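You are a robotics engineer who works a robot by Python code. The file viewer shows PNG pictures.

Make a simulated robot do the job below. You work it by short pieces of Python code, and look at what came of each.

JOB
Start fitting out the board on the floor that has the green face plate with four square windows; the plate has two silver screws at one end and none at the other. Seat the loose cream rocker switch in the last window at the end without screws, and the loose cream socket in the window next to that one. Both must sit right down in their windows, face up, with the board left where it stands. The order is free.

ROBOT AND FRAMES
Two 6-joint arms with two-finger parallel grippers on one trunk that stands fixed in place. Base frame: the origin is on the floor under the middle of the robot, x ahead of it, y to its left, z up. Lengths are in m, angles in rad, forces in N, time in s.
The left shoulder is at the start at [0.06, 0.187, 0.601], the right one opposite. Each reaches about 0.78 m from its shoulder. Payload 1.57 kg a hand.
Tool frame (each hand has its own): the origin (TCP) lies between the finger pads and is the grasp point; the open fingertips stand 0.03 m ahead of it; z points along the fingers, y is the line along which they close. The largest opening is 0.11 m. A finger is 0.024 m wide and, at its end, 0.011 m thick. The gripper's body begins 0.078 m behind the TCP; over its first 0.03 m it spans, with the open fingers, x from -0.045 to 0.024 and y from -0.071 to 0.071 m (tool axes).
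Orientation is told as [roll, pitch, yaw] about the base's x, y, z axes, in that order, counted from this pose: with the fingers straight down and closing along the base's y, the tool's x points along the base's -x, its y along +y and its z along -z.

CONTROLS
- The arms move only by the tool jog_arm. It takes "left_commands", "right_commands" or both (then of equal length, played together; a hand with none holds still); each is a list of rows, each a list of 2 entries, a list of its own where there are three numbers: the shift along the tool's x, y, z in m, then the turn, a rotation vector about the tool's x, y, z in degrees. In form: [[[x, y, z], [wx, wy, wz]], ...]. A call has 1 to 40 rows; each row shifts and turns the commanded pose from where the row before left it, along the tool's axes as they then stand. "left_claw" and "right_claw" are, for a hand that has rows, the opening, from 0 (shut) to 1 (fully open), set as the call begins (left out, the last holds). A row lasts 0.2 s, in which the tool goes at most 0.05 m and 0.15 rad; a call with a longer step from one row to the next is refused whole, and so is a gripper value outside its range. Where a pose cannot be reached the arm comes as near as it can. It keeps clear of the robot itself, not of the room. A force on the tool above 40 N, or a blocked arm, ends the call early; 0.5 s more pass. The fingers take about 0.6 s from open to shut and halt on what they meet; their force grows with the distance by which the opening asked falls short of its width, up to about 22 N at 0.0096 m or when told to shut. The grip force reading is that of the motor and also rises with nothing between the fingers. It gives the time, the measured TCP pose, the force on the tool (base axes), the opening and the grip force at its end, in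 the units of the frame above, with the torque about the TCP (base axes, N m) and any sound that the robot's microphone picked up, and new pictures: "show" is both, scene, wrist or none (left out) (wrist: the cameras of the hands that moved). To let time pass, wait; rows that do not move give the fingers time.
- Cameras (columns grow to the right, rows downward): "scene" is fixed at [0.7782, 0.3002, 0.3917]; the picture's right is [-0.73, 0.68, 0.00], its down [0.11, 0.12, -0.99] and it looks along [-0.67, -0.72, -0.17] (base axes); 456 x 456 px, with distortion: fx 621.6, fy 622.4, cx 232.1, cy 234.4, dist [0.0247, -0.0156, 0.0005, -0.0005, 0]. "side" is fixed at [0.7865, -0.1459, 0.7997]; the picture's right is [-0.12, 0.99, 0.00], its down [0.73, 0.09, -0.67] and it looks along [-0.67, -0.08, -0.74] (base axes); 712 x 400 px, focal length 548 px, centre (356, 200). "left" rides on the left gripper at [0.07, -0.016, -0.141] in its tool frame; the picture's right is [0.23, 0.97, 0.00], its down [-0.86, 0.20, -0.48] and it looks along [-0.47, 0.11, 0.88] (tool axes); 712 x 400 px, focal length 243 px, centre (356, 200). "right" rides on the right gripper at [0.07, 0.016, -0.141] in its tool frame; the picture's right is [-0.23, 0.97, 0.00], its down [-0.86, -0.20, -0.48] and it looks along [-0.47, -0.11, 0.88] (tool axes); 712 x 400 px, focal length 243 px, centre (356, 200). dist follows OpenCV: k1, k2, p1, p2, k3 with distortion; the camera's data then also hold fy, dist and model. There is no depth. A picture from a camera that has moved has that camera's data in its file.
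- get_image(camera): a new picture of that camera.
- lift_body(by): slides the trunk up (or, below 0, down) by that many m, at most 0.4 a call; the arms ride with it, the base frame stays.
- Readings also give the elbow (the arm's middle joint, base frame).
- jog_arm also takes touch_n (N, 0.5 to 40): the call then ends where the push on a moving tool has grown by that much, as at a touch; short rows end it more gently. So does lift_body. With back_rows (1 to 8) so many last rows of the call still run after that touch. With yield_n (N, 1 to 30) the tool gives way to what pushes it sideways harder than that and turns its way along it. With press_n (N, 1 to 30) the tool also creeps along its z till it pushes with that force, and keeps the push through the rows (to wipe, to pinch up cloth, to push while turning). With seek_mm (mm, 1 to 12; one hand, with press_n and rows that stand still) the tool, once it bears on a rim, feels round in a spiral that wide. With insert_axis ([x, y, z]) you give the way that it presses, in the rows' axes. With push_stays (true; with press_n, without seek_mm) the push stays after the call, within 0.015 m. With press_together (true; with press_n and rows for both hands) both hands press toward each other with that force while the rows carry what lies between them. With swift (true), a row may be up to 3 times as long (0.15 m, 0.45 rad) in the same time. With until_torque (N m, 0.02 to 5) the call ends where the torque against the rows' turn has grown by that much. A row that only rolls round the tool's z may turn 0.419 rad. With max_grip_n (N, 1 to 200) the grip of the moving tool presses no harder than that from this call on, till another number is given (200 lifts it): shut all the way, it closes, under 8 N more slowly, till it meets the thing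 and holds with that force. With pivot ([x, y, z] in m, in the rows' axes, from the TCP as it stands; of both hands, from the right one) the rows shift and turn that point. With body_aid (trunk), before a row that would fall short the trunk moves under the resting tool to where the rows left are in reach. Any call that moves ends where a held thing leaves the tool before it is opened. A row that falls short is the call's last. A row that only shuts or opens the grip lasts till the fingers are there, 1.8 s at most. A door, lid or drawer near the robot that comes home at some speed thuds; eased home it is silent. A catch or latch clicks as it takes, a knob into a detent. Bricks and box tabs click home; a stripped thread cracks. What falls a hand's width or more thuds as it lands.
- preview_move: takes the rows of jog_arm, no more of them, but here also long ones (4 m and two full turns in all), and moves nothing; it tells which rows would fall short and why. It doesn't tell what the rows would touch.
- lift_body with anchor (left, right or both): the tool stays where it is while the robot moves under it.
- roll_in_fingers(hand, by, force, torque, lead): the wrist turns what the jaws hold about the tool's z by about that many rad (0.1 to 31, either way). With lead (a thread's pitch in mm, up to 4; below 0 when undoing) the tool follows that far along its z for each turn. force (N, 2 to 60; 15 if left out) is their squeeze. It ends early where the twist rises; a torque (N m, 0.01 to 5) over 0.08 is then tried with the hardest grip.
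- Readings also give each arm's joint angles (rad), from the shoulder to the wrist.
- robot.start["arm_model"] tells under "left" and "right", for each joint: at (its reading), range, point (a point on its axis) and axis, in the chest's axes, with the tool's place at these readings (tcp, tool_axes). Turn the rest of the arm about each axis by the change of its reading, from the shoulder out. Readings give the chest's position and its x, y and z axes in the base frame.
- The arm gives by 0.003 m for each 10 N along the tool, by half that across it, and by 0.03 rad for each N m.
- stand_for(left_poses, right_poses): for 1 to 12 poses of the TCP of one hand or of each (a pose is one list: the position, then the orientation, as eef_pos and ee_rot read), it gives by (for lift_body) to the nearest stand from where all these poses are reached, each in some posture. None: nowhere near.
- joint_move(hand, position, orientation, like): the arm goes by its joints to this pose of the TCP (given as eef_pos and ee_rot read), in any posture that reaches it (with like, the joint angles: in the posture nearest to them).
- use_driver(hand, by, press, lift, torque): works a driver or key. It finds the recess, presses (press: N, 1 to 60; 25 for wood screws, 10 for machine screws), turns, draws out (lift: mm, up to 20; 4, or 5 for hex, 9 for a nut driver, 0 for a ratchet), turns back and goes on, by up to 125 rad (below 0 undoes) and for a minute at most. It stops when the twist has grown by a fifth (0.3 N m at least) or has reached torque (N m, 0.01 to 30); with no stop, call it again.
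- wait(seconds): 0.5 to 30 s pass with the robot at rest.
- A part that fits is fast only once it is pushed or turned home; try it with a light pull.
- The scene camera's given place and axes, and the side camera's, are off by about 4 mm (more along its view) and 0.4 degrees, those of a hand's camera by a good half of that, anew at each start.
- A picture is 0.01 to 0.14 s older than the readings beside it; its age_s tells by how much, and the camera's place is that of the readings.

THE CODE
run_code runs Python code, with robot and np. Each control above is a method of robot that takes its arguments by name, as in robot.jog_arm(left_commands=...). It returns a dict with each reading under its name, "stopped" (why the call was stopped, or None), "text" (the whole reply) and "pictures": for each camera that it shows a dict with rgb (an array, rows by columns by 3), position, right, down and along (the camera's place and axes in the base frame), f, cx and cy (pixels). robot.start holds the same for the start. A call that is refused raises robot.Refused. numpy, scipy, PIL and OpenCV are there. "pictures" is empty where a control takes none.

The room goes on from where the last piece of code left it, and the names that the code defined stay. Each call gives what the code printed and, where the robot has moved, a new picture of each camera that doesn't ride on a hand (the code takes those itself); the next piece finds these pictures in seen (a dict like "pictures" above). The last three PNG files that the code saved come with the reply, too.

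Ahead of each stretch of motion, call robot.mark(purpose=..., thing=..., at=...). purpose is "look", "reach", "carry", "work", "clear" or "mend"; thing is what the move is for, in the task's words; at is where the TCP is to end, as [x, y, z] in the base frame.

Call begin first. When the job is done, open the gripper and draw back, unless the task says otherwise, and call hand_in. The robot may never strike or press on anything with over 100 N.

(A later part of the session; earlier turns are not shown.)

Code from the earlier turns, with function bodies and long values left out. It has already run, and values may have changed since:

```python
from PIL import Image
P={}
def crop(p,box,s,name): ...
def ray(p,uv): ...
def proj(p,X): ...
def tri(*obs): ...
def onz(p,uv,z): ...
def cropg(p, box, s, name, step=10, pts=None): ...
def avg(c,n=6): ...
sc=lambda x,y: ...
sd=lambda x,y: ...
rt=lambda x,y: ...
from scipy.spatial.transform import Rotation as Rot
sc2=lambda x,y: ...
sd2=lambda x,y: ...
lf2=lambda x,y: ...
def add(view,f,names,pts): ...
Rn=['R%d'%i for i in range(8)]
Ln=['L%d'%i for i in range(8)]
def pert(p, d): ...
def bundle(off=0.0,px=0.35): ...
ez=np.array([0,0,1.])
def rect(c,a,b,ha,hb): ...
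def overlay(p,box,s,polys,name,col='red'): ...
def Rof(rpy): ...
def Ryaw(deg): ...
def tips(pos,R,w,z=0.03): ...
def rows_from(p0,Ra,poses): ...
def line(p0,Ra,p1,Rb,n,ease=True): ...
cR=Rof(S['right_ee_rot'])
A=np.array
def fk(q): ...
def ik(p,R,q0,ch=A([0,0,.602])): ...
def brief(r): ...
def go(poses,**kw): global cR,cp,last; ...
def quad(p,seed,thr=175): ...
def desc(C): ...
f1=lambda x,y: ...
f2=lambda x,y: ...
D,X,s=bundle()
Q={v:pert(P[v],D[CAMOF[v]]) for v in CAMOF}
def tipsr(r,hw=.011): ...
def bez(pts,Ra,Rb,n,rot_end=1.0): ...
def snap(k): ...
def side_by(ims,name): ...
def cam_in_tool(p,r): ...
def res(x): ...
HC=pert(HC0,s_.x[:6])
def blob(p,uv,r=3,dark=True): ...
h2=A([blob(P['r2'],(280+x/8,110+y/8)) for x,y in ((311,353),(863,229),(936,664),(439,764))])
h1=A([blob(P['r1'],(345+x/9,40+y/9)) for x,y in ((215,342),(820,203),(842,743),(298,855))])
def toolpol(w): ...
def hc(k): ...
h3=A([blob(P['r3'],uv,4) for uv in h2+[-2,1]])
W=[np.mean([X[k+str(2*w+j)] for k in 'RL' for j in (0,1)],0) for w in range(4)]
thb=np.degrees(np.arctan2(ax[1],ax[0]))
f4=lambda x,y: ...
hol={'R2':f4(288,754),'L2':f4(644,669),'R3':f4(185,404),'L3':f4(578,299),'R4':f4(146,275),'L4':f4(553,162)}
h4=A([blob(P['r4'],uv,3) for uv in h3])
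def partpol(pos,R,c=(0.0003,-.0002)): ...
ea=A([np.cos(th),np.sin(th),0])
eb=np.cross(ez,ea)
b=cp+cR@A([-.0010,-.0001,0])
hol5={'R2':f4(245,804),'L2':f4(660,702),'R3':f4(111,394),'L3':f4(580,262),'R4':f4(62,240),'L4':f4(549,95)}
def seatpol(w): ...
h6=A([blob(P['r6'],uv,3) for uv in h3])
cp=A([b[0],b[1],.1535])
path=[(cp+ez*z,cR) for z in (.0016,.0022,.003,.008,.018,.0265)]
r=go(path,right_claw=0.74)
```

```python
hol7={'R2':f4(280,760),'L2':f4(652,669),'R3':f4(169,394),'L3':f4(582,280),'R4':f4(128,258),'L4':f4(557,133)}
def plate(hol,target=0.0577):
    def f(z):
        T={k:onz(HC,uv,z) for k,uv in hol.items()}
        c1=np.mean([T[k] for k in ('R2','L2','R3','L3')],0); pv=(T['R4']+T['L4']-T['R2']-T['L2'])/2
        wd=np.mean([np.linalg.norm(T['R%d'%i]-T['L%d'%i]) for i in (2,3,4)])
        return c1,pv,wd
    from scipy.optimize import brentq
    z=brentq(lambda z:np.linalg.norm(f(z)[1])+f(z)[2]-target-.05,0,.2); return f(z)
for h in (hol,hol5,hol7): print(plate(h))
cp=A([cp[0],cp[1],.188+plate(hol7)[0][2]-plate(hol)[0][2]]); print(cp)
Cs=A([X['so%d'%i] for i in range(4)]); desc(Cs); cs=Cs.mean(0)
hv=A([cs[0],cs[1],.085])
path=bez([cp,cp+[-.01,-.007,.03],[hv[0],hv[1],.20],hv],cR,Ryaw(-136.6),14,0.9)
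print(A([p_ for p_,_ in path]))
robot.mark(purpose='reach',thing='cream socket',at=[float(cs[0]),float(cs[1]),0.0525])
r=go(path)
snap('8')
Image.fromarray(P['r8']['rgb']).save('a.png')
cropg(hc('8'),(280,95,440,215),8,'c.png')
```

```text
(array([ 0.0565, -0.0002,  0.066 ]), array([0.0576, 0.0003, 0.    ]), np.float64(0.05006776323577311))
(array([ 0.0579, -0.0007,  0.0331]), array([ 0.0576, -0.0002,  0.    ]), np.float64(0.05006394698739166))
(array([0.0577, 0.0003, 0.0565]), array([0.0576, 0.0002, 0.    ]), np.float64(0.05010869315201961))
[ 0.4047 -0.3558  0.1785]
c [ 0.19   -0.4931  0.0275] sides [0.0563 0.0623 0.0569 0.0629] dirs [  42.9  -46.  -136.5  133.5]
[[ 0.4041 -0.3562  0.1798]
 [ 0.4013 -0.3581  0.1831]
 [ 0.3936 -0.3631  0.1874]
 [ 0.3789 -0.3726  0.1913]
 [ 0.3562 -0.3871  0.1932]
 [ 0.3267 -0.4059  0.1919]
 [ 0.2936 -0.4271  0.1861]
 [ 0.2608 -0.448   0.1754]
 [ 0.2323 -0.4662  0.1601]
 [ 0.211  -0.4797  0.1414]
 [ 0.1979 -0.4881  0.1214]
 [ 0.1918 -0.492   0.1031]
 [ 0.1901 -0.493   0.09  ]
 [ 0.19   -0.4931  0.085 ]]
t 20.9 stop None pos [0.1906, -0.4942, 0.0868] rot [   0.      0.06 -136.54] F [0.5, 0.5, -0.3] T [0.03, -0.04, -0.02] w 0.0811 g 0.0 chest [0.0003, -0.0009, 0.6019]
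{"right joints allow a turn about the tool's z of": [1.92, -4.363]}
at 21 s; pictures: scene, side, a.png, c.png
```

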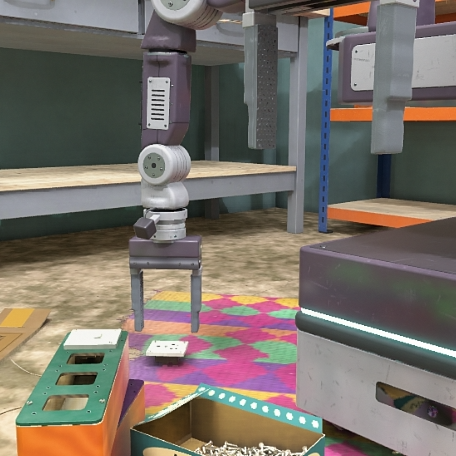

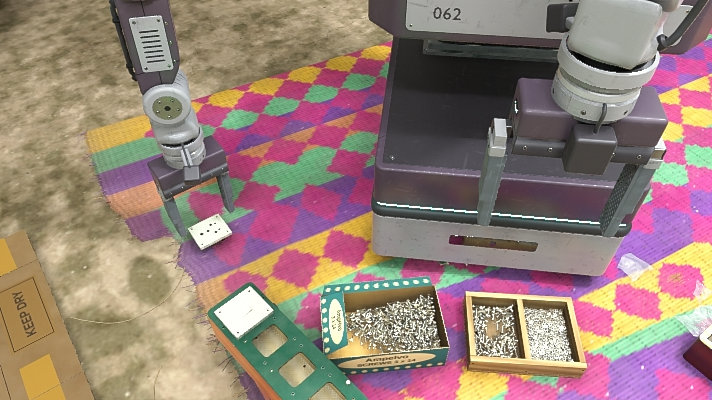

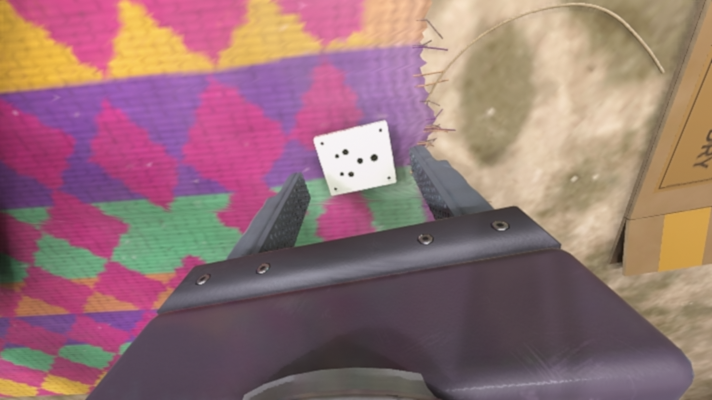

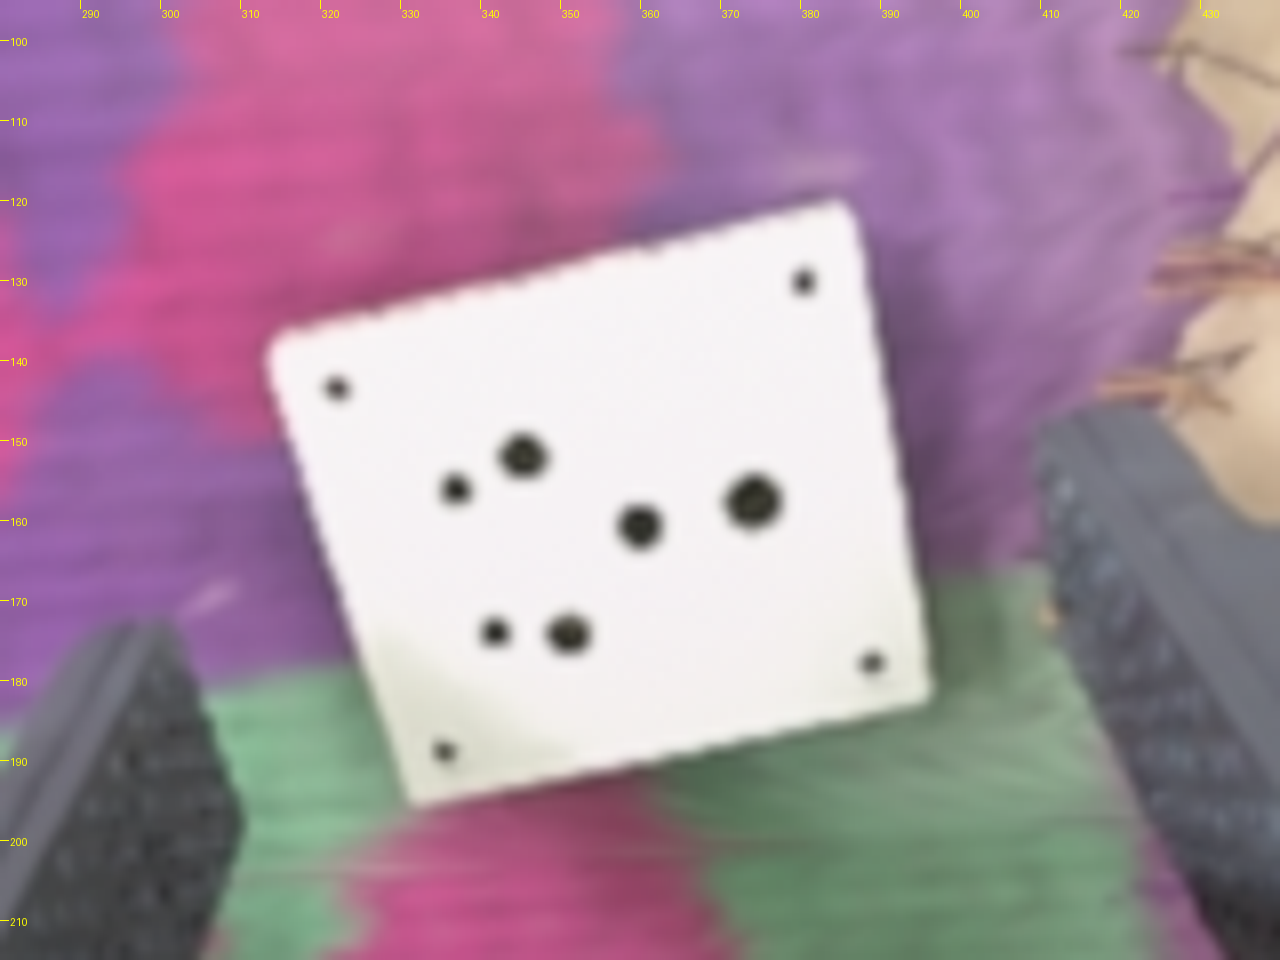

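```python
from scipy.optimize import brentq
def part(h):
    def per(z):
        C=A([onz(HC,uv,z) for uv in h]); return sum(np.linalg.norm(C[i]-C[i-1]) for i in range(4))-2*(.05+.0436)
    z=brentq(per,0,.2); C=A([onz(HC,uv,z) for uv in h]); desc(C); return C.mean(0)
h8=A([blob(P['r8'],(280+x/8,95+y/8)) for x,y in ((337,388),(804,282),(872,662),(444,751))])
c8=part(h8); part(h1); part(h2); c3=part(h4)
h7=A([blob(P['r7'],f4(x,y)) for x,y in ((309,870),(678,787),(729,1086),(393,1155))]); part(h7)
desc(A([onz(HC,uv,c8[2]) for uv in quad(P['r8'],(360,140))]))
desc(A([onz(HC,uv,part(h7)[2]) for uv in quad(P['r7'],(360,140))]))
Rr=cR
overlay(Q['scene8'],(125,305,210,375),14,tipsr({'right_eef_pos':cp,'right_ee_rot':[0,0,np.radians(-136.6)],'right_width':.0811})+[Cs,Cs-ez*.0055],'a.png')
```

```text
c [-0.0013 -0.0007  0.0614] sides [0.0499 0.0436 0.0501 0.0437] dirs [  90.4 -179.8  -89.7    0.5]
c [0.0374 0.0473 0.0637] sides [0.05   0.0436 0.05   0.0436] dirs [  91.6 -178.5  -88.4    1.5]
c [-0.      0.0017  0.0276] sides [0.0501 0.0435 0.0501 0.0435] dirs [  90.4 -179.8  -89.7    0.2]
c [ 0.0003 -0.0003  0.0265] sides [0.05   0.0435 0.0501 0.0437] dirs [  89.9 -180.   -90.3    0.2]
c [0.0001 0.0005 0.0508] sides [0.0499 0.0437 0.05   0.0436] dirs [  90.4 -179.5  -89.5    0.5]
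c [-0.001  -0.0007  0.0614] sides [0.0569 0.0623 0.057  0.0628] dirs [-179.8  -90.    -0.3   90.1]
c [0.0001 0.0005 0.0508] sides [0.0499 0.0437 0.05   0.0436] dirs [  90.4 -179.5  -89.5    0.5]
c [0.0001 0.0005 0.0508] sides [0.0499 0.0437 0.05   0.0436] dirs [  90.4 -179.5  -89.5    0.5]
c [0.0001 0.0005 0.0508] sides [0.0499 0.0437 0.05   0.0436] dirs [  90.4 -179.5  -89.5    0.5]
c [0.0001 0.0005 0.0508] sides [0.0499 0.0437 0.05   0.0436] dirs [  90.4 -179.5  -89.5    0.5]
c [0.0002 0.0005 0.0508] sides [0.0568 0.0627 0.0567 0.0627] dirs [-179.4  -89.5    0.6   90.4]
at 21 s; pictures: a.png
```

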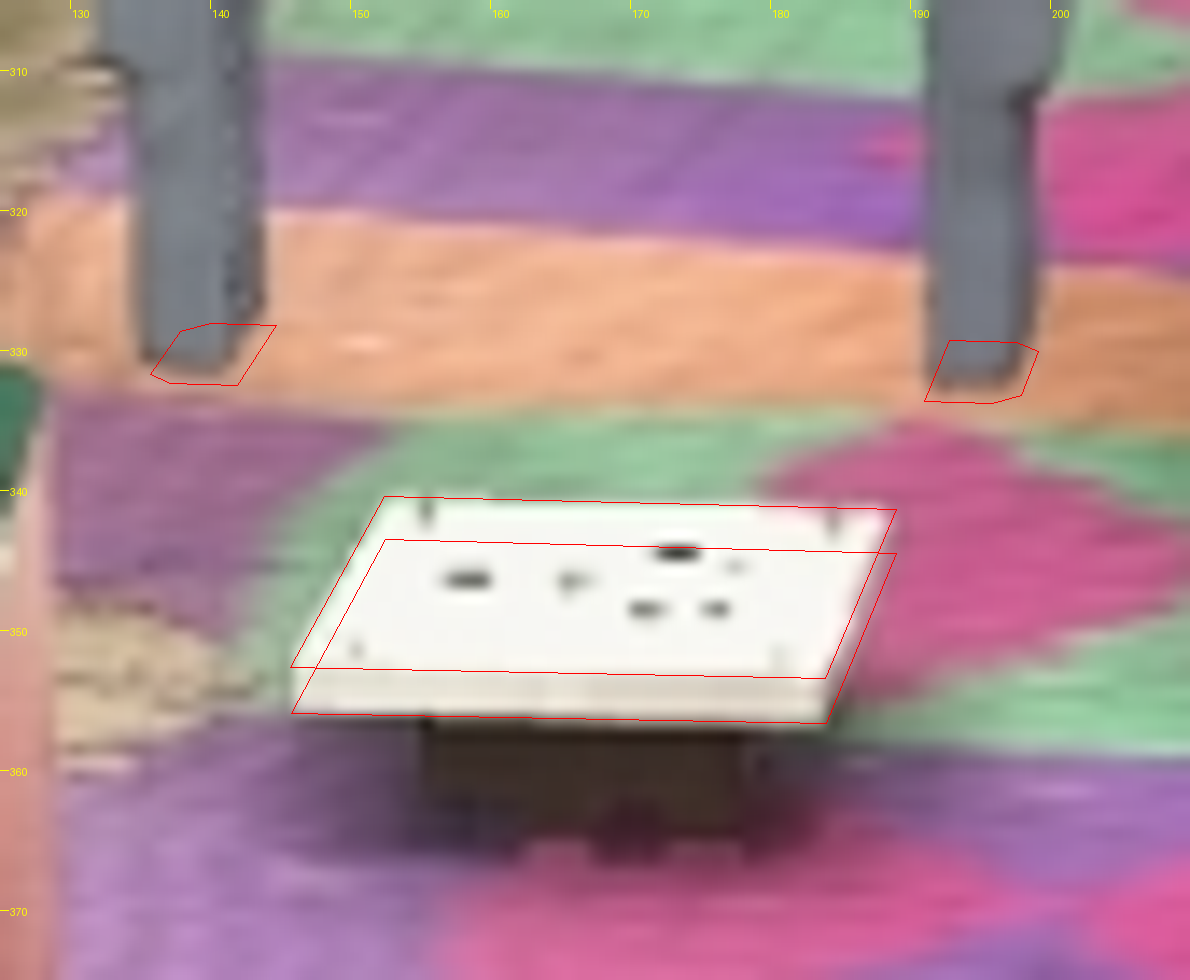

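```python
g=cp+cR@A([-.0013,-.0005,.0331]); Rg=cR@Rot.from_rotvec([0,0,np.radians(.25)]).as_matrix()
robot.mark(purpose='reach',thing='cream socket',at=g.tolist())
r=go(line(cp,cR,g,Rg,5))
p9=avg('right',3)
pred=proj(HC,A([[.0218,-.025,.028],[.0218,.025,.028],[-.0218,.025,.028],[-.0218,-.025,.028]]))
h9=A([blob(p9,uv,4) for uv in pred]); c9=part(h9)
if abs(c9[0])<.002 and abs(c9[1])<.002 and .0268<c9[2]<.0293:
    r=go([(cp,cR)],right_claw=0.0)
snap('9')
h9b=A([blob(P['r9'],uv,4) for uv in pred]); part(h9b)
cropg(hc('9'),(280,110,440,225),8,'c.png')
cropg(Q['scene9'],(125,320,210,375),14,'a.png')
```

```text
t 22.3 stop None pos [0.1889, -0.4945, 0.0532] rot [  -0.06    0.   -136.94] F [-0.2, -0.3, -0.2] T [0.0, 0.0, -0.01] w 0.0811 g 0.0 chest [0.0003, -0.0009, 0.6019]
{"right joints allow a turn about the tool's z of": [1.92, -4.363]}
c [ 0.     -0.      0.0284] sides [0.05   0.0436 0.05   0.0436] dirs [ 89.8 179.7 -90.1  -0.2]
t 23.8 stop None pos [0.1889, -0.4945, 0.0536] rot [  -0.06    0.   -136.94] F [-0.1, 0.3, 2.0] T [-0.05, -0.05, 0.0] w 0.061 g 22.1 chest [0.0003, -0.0009, 0.6019]
{'left_mean force': [-0.01, -0.17, 0.09], 'right_mean force': [-0.24, 0.17, 1.08], "right joints allow a turn about the tool's z of": [1.92, -4.363]}
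c [ 0.0002 -0.0002  0.0284] sides [0.05   0.0436 0.05   0.0436] dirs [ 89.8 179.8 -90.2  -0.3]
at 24 s; pictures: scene, side, c.png, a.png
```

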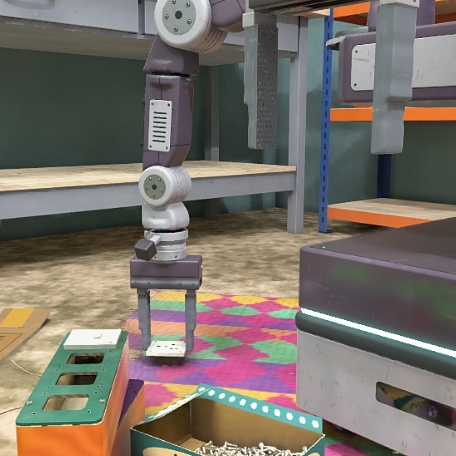

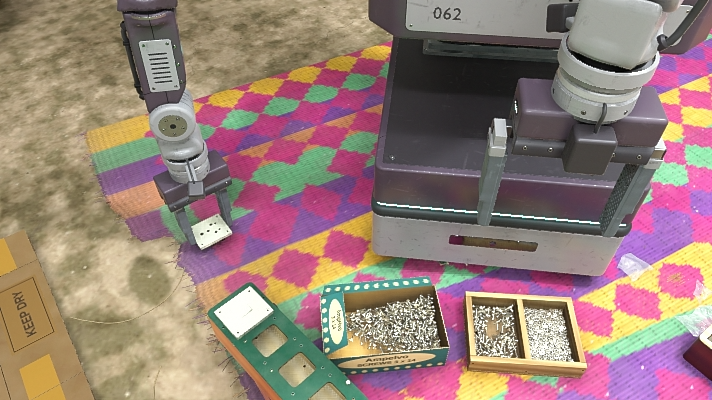

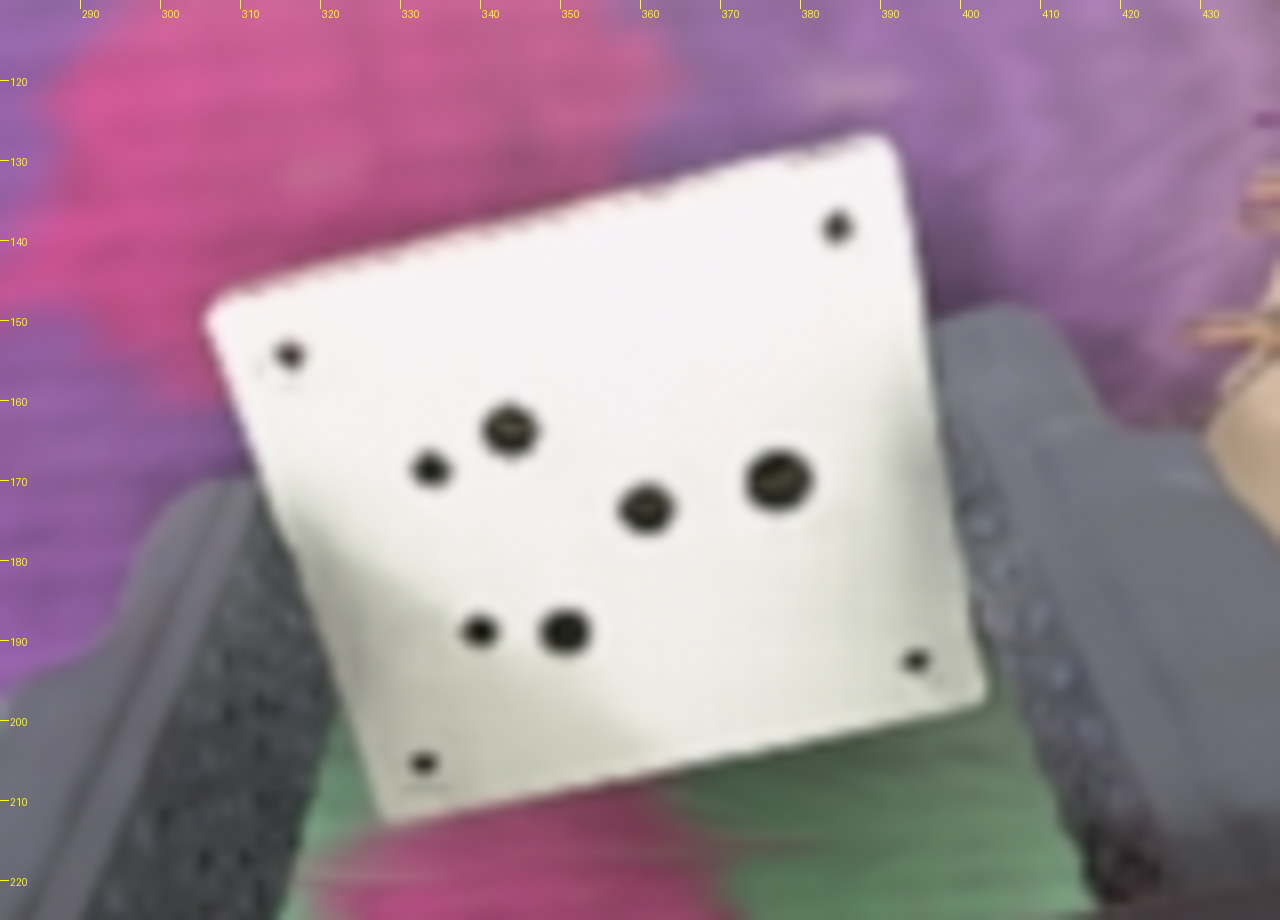

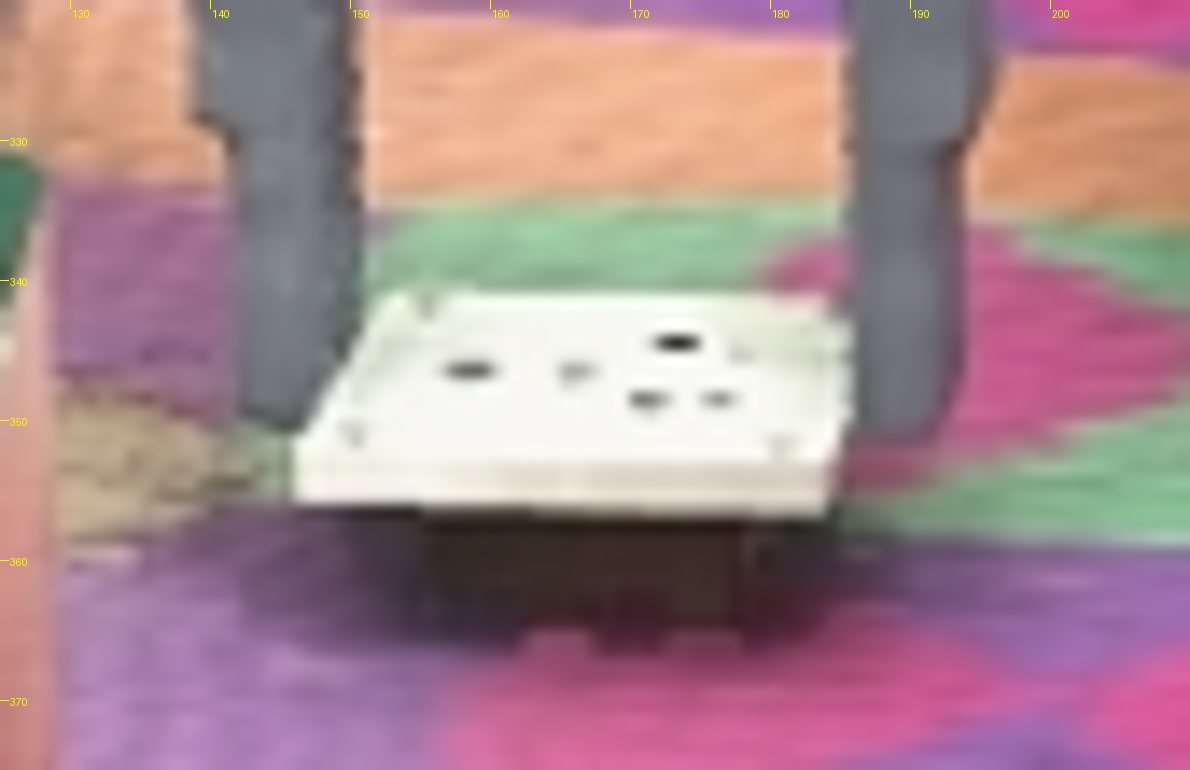

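```python
hv=A([.4411,-.3109,.190])
path=bez([cp,[cp[0],cp[1],.18],[cp[0]+.03,cp[1]+.02,.26],[hv[0],hv[1],.265],hv],cR,Ryaw(thb-180-.4),18,0.9)
print(A([p_ for p_,_ in path]))
robot.mark(purpose='carry',thing='cream socket',at=[.4411,-.3109,0.156])
r=go(path)
snap('10')
h10=A([blob(P['r10'],uv,4) for uv in h9b]); c10=part(h10); print(h10-h9b)
cropg(hc('10'),(270,0,430,250),6,'c.png')
overlay(Q['scene10'],(35,295,135,380),12,partpol(cp-ez*.0005,cR)+[rect(W[1],ea,eb,.0175,.0195)],'a.png')
```

```text
[[ 0.1887 -0.4936  0.0564]
 [ 0.1889 -0.4935  0.0691]
 [ 0.1899 -0.4928  0.0882]
 [ 0.1927 -0.4909  0.1118]
 [ 0.1987 -0.4866  0.1376]
 [ 0.2095 -0.479   0.1636]
 [ 0.2263 -0.4669  0.1877]
 [ 0.2497 -0.4501  0.2082]
 [ 0.2788 -0.429   0.2239]
 [ 0.3119 -0.405   0.2337]
 [ 0.346  -0.3803  0.2376]
 [ 0.3777 -0.3572  0.236 ]
 [ 0.404  -0.338   0.2297]
 [ 0.423  -0.3241  0.2203]
 [ 0.4344 -0.3158  0.2096]
 [ 0.4396 -0.312   0.1997]
 [ 0.441  -0.311   0.1926]
 [ 0.4411 -0.3109  0.19  ]]
t 27.9 stop None pos [0.441, -0.3121, 0.1909] rot [  -0.11   -0.11 -129.37] F [0.4, 0.8, -0.5] T [0.03, 0.02, 0.01] w 0.061 g 22.0 chest [0.0006, -0.0007, 0.6019]
{"right joints allow a turn about the tool's z of": [1.047, -4.887]}
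c [ 0.0002 -0.0002  0.0284] sides [0.05   0.0436 0.05   0.0436] dirs [ 89.9 179.8 -90.2  -0.2]
[[ 0.0161 -0.06  ]
 [-0.0072  0.004 ]
 [-0.0141  0.0089]
 [-0.0048 -0.0008]]
at 28 s; pictures: scene, side, c.png, a.png
```

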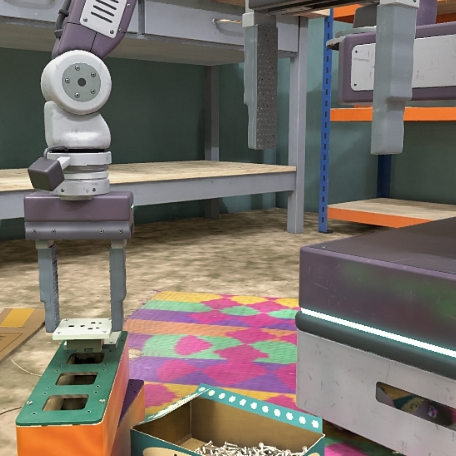

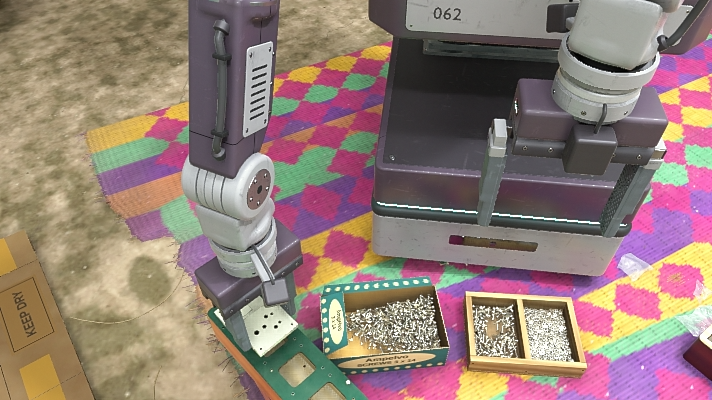

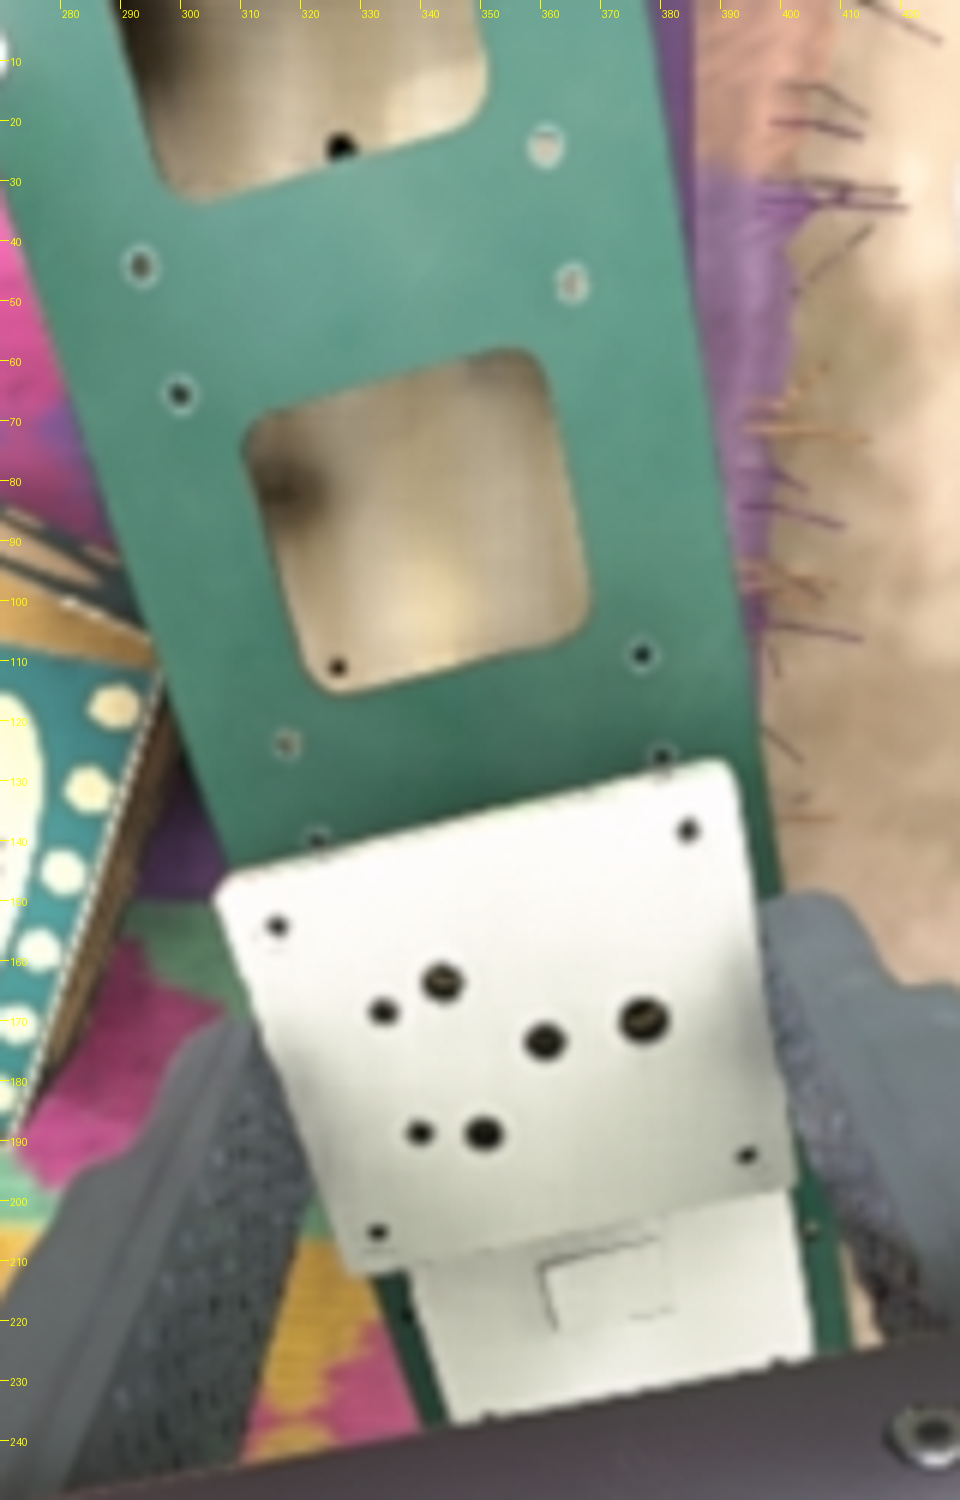

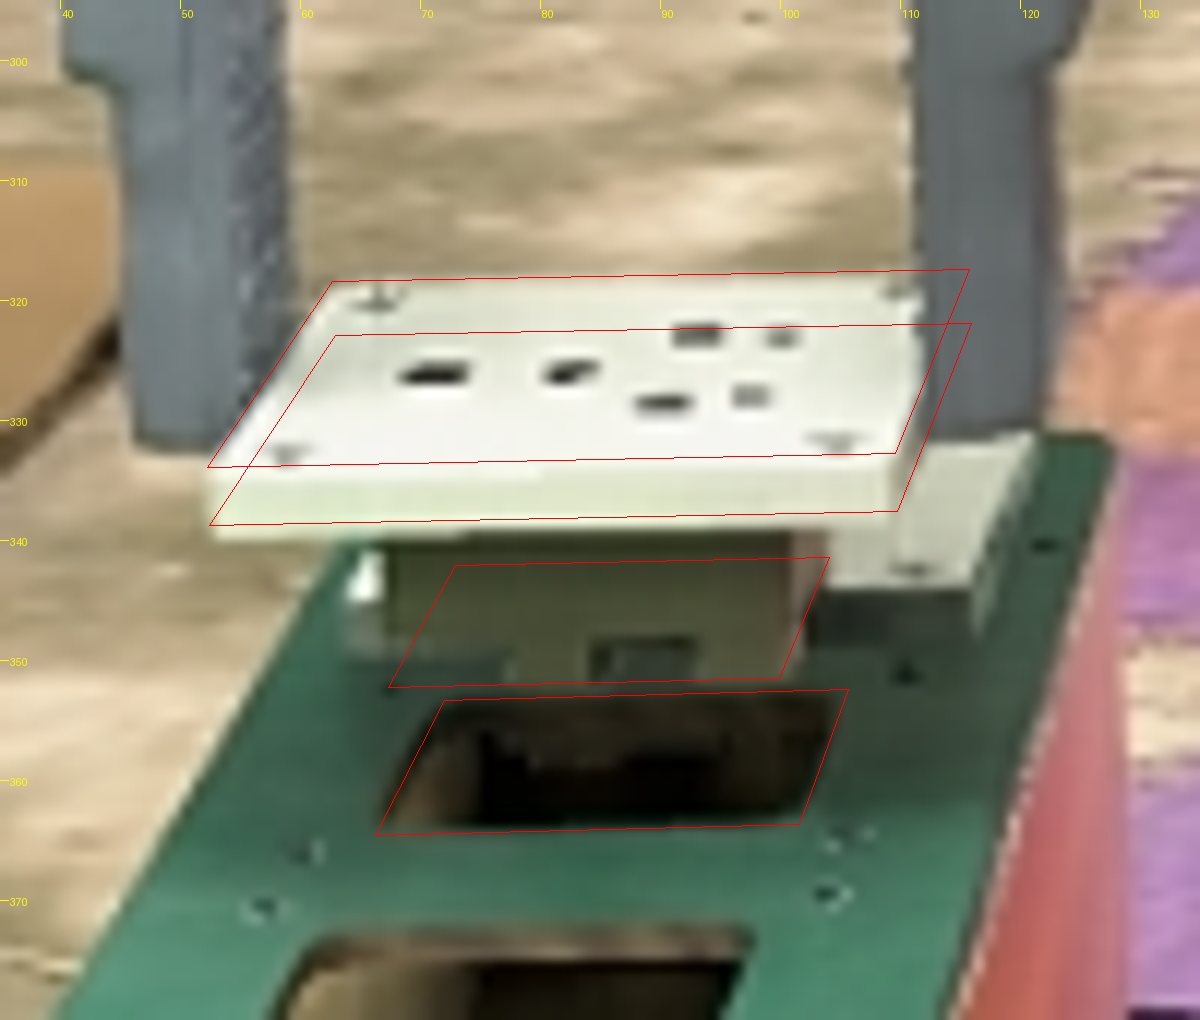

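```python
hol10={'R2':f4(286,744),'L2':f4(642,655),'R3':f4(180,394),'L3':f4(572,284),'R4':f4(141,265),'L4':f4(546,147)}
c1,pv,wd=plate(hol10); print(c1,pv,wd,c1-pv,np.degrees(np.arctan2(pv[1],pv[0])))
print([onz(HC,f4(*q),c1[2]) for q in ((317,841),(662,758))])
desc(A([onz(HC,hol10[k],c1[2]) for k in ('R3','L3','L2','R2')]))
print(c10, 'travel',c1[2]-.0057-c10[2])
```

```text
[ 0.058  -0.0003  0.0668] [ 0.0576 -0.0002  0.    ] 0.050101899621219276 [ 0.0004 -0.0001  0.0668] -0.20086823477606505
[array([ 0.0221, -0.0252,  0.0668]), array([0.0223, 0.025 , 0.0668])]
c [ 0.058  -0.0003  0.0668] sides [0.0501 0.0437 0.0503 0.0437] dirs [ 89.8 179.7 -90.2  -0.1]
[ 0.0002 -0.0002  0.0284] travel 0.032665557238221635
at 28 s; pictures: none, as the robot has not moved
```

```python
b=cp+cR@A([.0005,0,0])
zs=[.002,.006,.009,.012,.015,.018,.022,.026,.029,.031,.0325,.034,.035,.036,.037]
path=[(cp+(b-cp)*min(1,(i+1)/2)-ez*z,cR) for i,z in enumerate(zs)]
robot.mark(purpose='carry',thing='cream socket',at=(b-ez*.033).tolist())
r=go(path,touch_n=4)
snap('11')
h11=A([blob(P['r11'],uv,4) for uv in h9b]); c11=part(h11); print(h11-h9b)
cropg(hc('11'),(260,0,430,255),6,'c.png')
overlay(Q['scene11'],(40,315,135,385),14,seatpol(W[1])+[X[k][None] for k in ('R4','L4')],'a.png')
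```

```text
t 31.3 stop stopped in row 14 (right hand): the force on the tool changed by as much as was asked; the commanded pose now lies on the row's line, as far along as the tool got pos [0.4412, -0.3118, 0.1577] rot [   0.      0.   -129.37] F [-0.3, 0.0, 1.6] T [-0.01, -0.05, 0.0] w 0.061 g 22.3 chest [0.0005, -0.0007, 0.6019]
{"right joints allow a turn about the tool's z of": [1.047, -4.887], 'stopped in row 14 (right hand)': "the force on the tool changed by as much as was asked; the commanded pose now lies on the row's line, as far along as the tool got"}
c [ 0.0002 -0.0002  0.0286] sides [0.05   0.0435 0.05   0.0436] dirs [ 89.9 179.8 -90.3  -0.2]
[[ 0.0275 -0.0555]
 [-0.0187  0.0195]
 [-0.0622 -0.1134]
 [ 0.0019 -0.0111]]
at 31 s; pictures: scene, side, c.png, a.png
```

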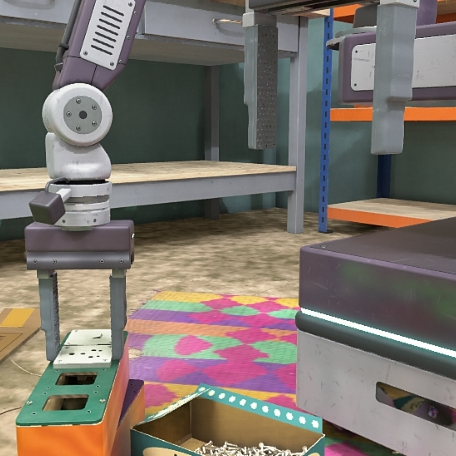

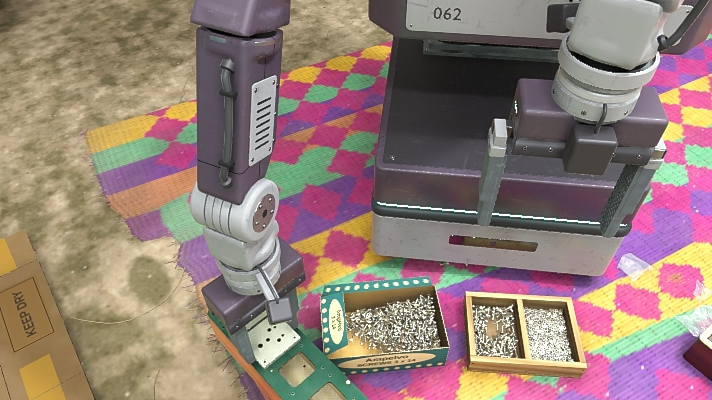

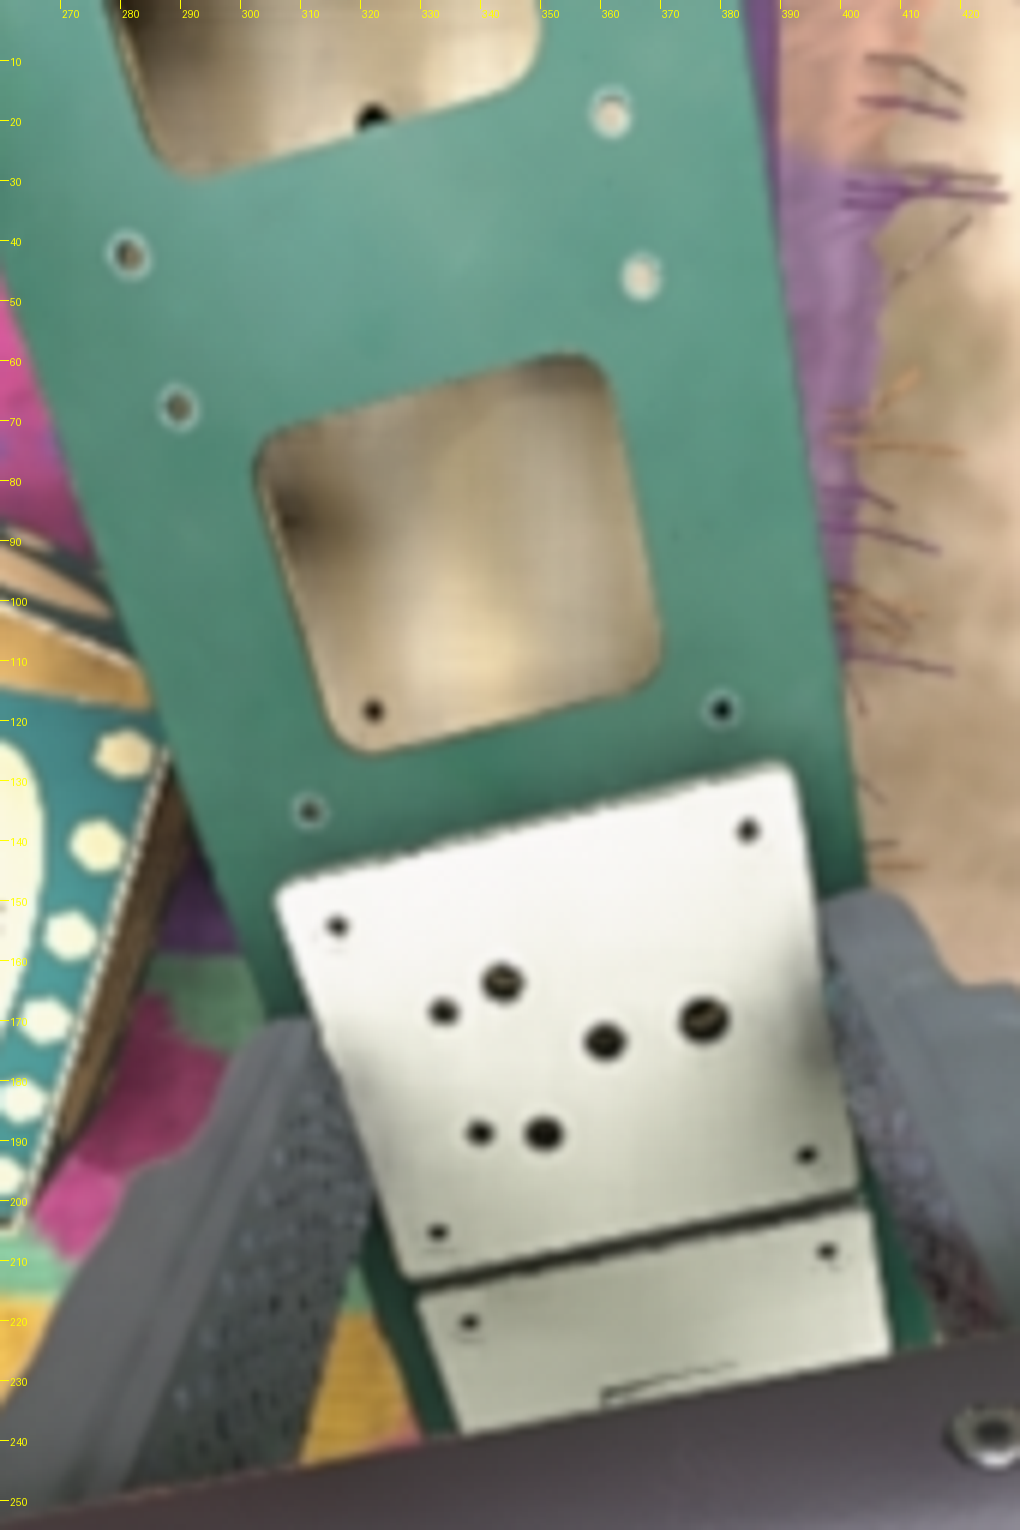

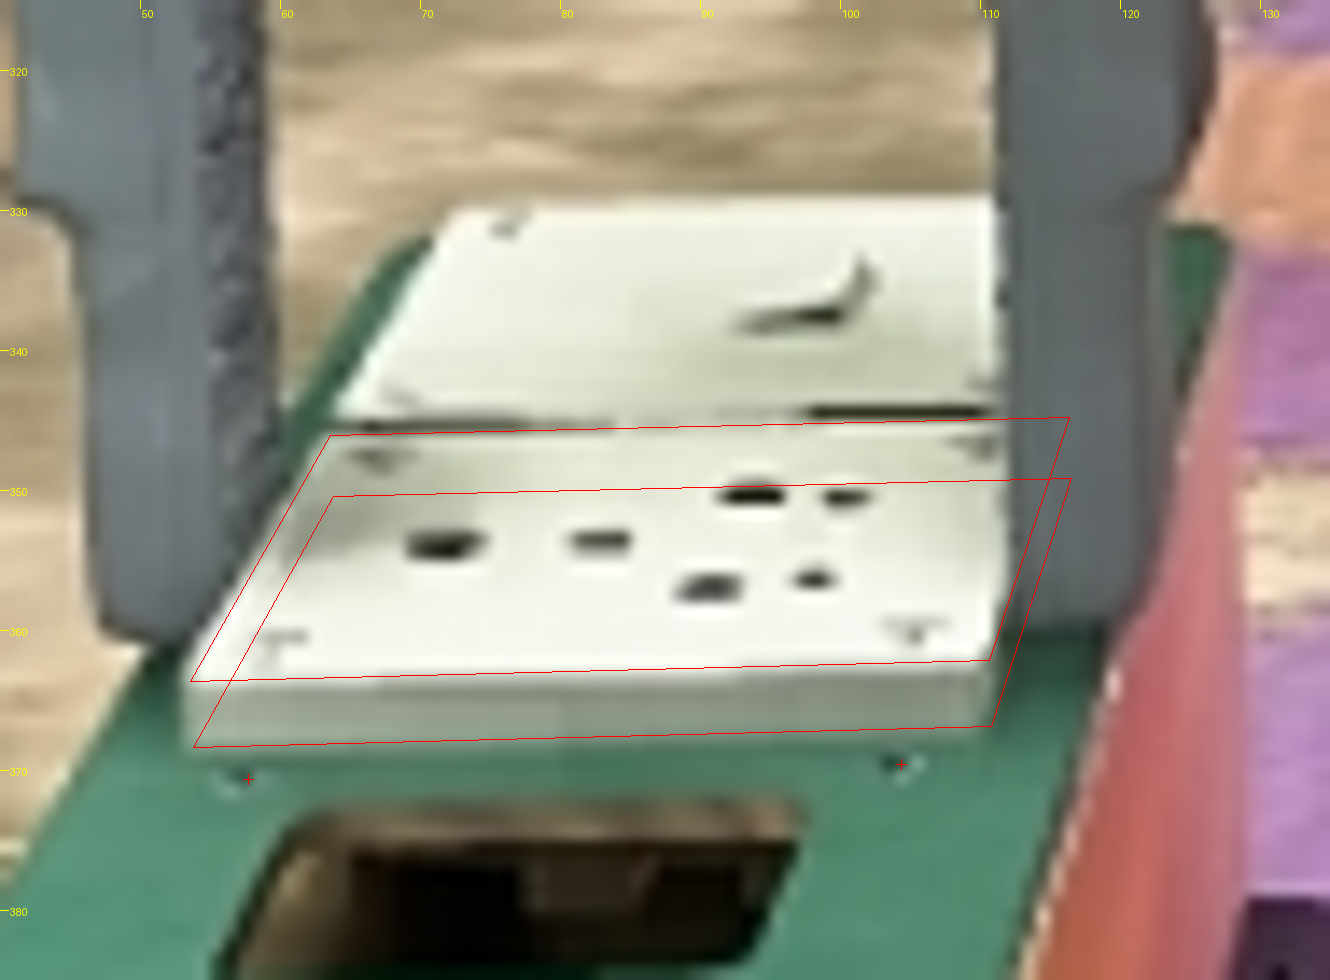

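```python
f5=lambda x,y:(260+x/6,y/6)
hol11={'R2':f5(309,811),'L2':f5(722,709),'R3':f5(179,408),'L3':f5(642,276),'R4':f5(129,255),'L4':f5(611,113)}
c1,pv,wd=plate(hol11); print(c1,pv,wd,c1-pv,'socket holes over plate',c1[2]-c11[2])
hs=A([blob(P['r11'],f5(*q),2) for q in ((469,1322),(827,1251))])
T=A([onz(HC,uv,c11[2]) for uv in hs]); print(T,np.linalg.norm(T[0]-T[1]))
```

```text
[ 0.0567 -0.0007  0.0344] [ 0.0575 -0.0003  0.    ] 0.05015643490628749 [-0.0009 -0.0004  0.0344] socket holes over plate 0.005880898046027594
[[-0.0366 -0.0248  0.0286]
 [-0.0366  0.0252  0.0286]] 0.04997210723981659
at 31 s; pictures: none, as the robot has not moved
```

```python
cp=A([b[0],b[1],.157])
robot.mark(purpose='work',thing='cream socket',at=[float(b[0]),float(b[1]),.157])
r=go([(cp,cR)]*5,press_n=12)
print([l for l in r['text'].split('\n') if not l.startswith(('left','chest','trunk'))])
snap('12')
h12=A([blob(P['r12'],uv,4) for uv in h9b]); print(h12-h11)
print(A([blob(P['r12'],uv,2) for uv in hs])-hs, blob(P['r12'],hol11['L2'],2)-blob(P['r11'],hol11['L2'],2))
overlay(Q['scene12'],(40,315,135,385),14,seatpol(W[1])+[X[k][None] for k in ('R4','L4')],'a.png')
```

```text
t 32.5 stop None pos [0.4414, -0.3119, 0.1576] rot [   0.      0.   -129.37] F [-2.7, 0.9, 9.8] T [0.03, -0.08, 0.02] w 0.061 g 21.6 chest [0.0002, -0.0004, 0.6019]
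{'left_mean force': [-0.2, -0.13, -0.01], 'right_mean force': [-2.57, 0.6, 9.94], "right joints allow a turn about the tool's z of": [1.047, -4.887]}
['time_s: 32.5', 'right_eef_pos: [0.4414, -0.3119, 0.1576]', 'right_ee_rot: [0.0, 0.0, -2.258]', 'right_ft_force: [-2.7, 0.9, 9.8]', 'right_mean force: [-2.57, 0.6, 9.94]', 'right_torque: [0.03, -0.08, 0.02]', 'right_width: 0.061', 'right_gripper_force: 21.6', 'right_joint angles: [0.314, 1.372, 0.0, 1.431, 0.0, 0.339, 1.944]', 'right_elbow: [0.3317, -0.2751, 0.6237]', "right joints allow a turn about the tool's z of: [1.047, -4.887]"]
[[-0.0068  0.0177]
 [ 0.0214 -0.0239]
 [-0.0425  0.0083]
 [-0.0308  0.0485]]
[[ 0.0032  0.0289]
 [-0.0879  0.0734]] [-0.1599  0.0667]
at 33 s; pictures: scene, side, a.png
```

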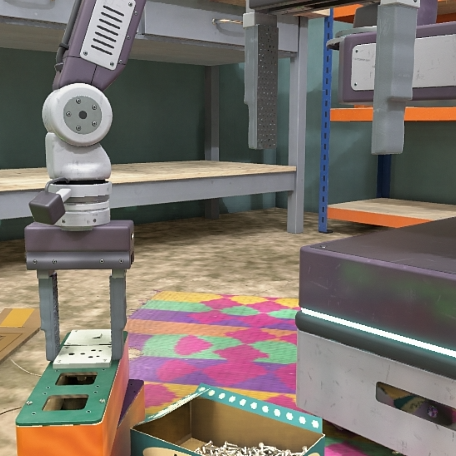

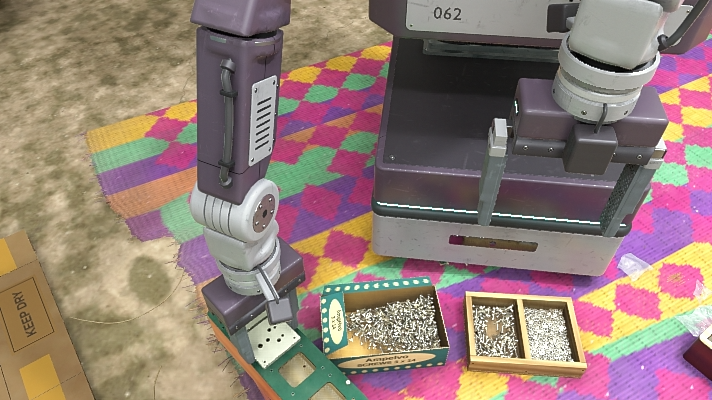

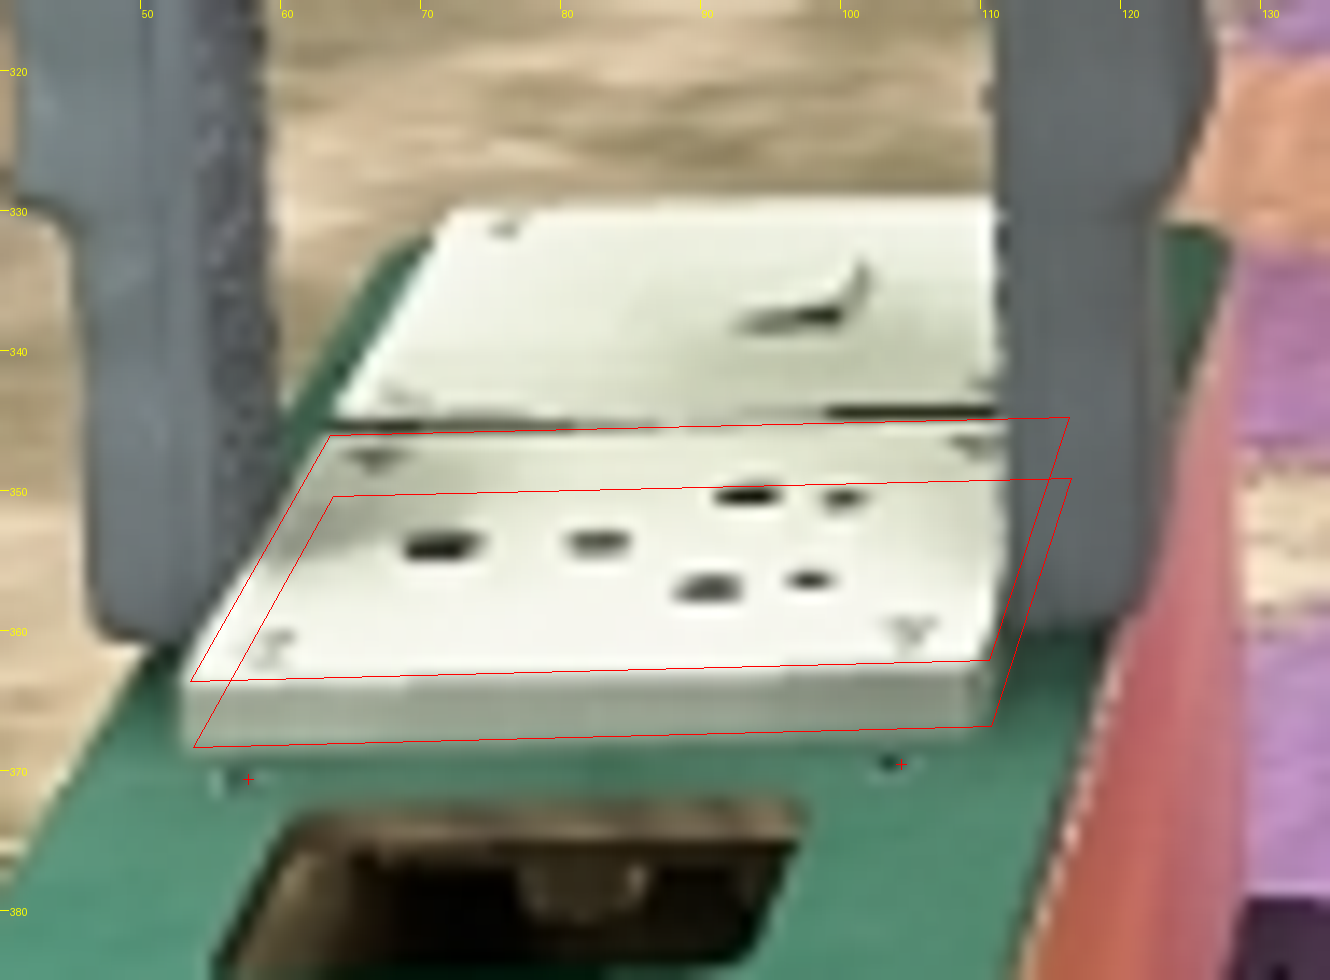

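```python
cp=A([b[0],b[1],.154]); end=A([.40,-.34,.30])
robot.mark(purpose='clear',thing='cream socket',at=end.tolist())
r=go([(cp+ez*.0032,cR)])
p0=cp+ez*.001
path=[(cp+ez*.0003,cR),(p0,cR)]+bez([p0,p0+ez*.05,p0+ez*.09,end],cR,cR,9)
r=go(path,right_claw=1.0)
snap('13')
overlay(Q['scene13'],(10,315,150,430),9,[X[k][None] for k in Rn[4:]+Ln[4:]],'a.png')
overlay(Q['side13'],(200,270,370,400),8,[X[k][None] for k in Rn[4:]+Ln[4:]],'b.png')
cropg(hc('13'),(260,0,450,220),5,'c.png')
```

```text
t 32.9 stop None pos [0.4415, -0.3119, 0.1577] rot [   0.      0.   -129.37] F [0.4, 0.2, 1.3] T [0.03, -0.03, -0.01] w 0.061 g 22.0 chest [0.0006, -0.0007, 0.6017]
{"right joints allow a turn about the tool's z of": [1.047, -4.887]}
t 35.9 stop None pos [0.4003, -0.3409, 0.2988] rot [   0.06    0.11 -128.97] F [-0.5, -0.2, 0.1] T [0.01, -0.03, 0.01] w 0.1097 g 0.0 chest [0.0005, -0.0007, 0.6019]
{"right joints allow a turn about the tool's z of": [1.047, -4.712]}
at 36 s; pictures: scene, side, a.png, b.png, c.png
```

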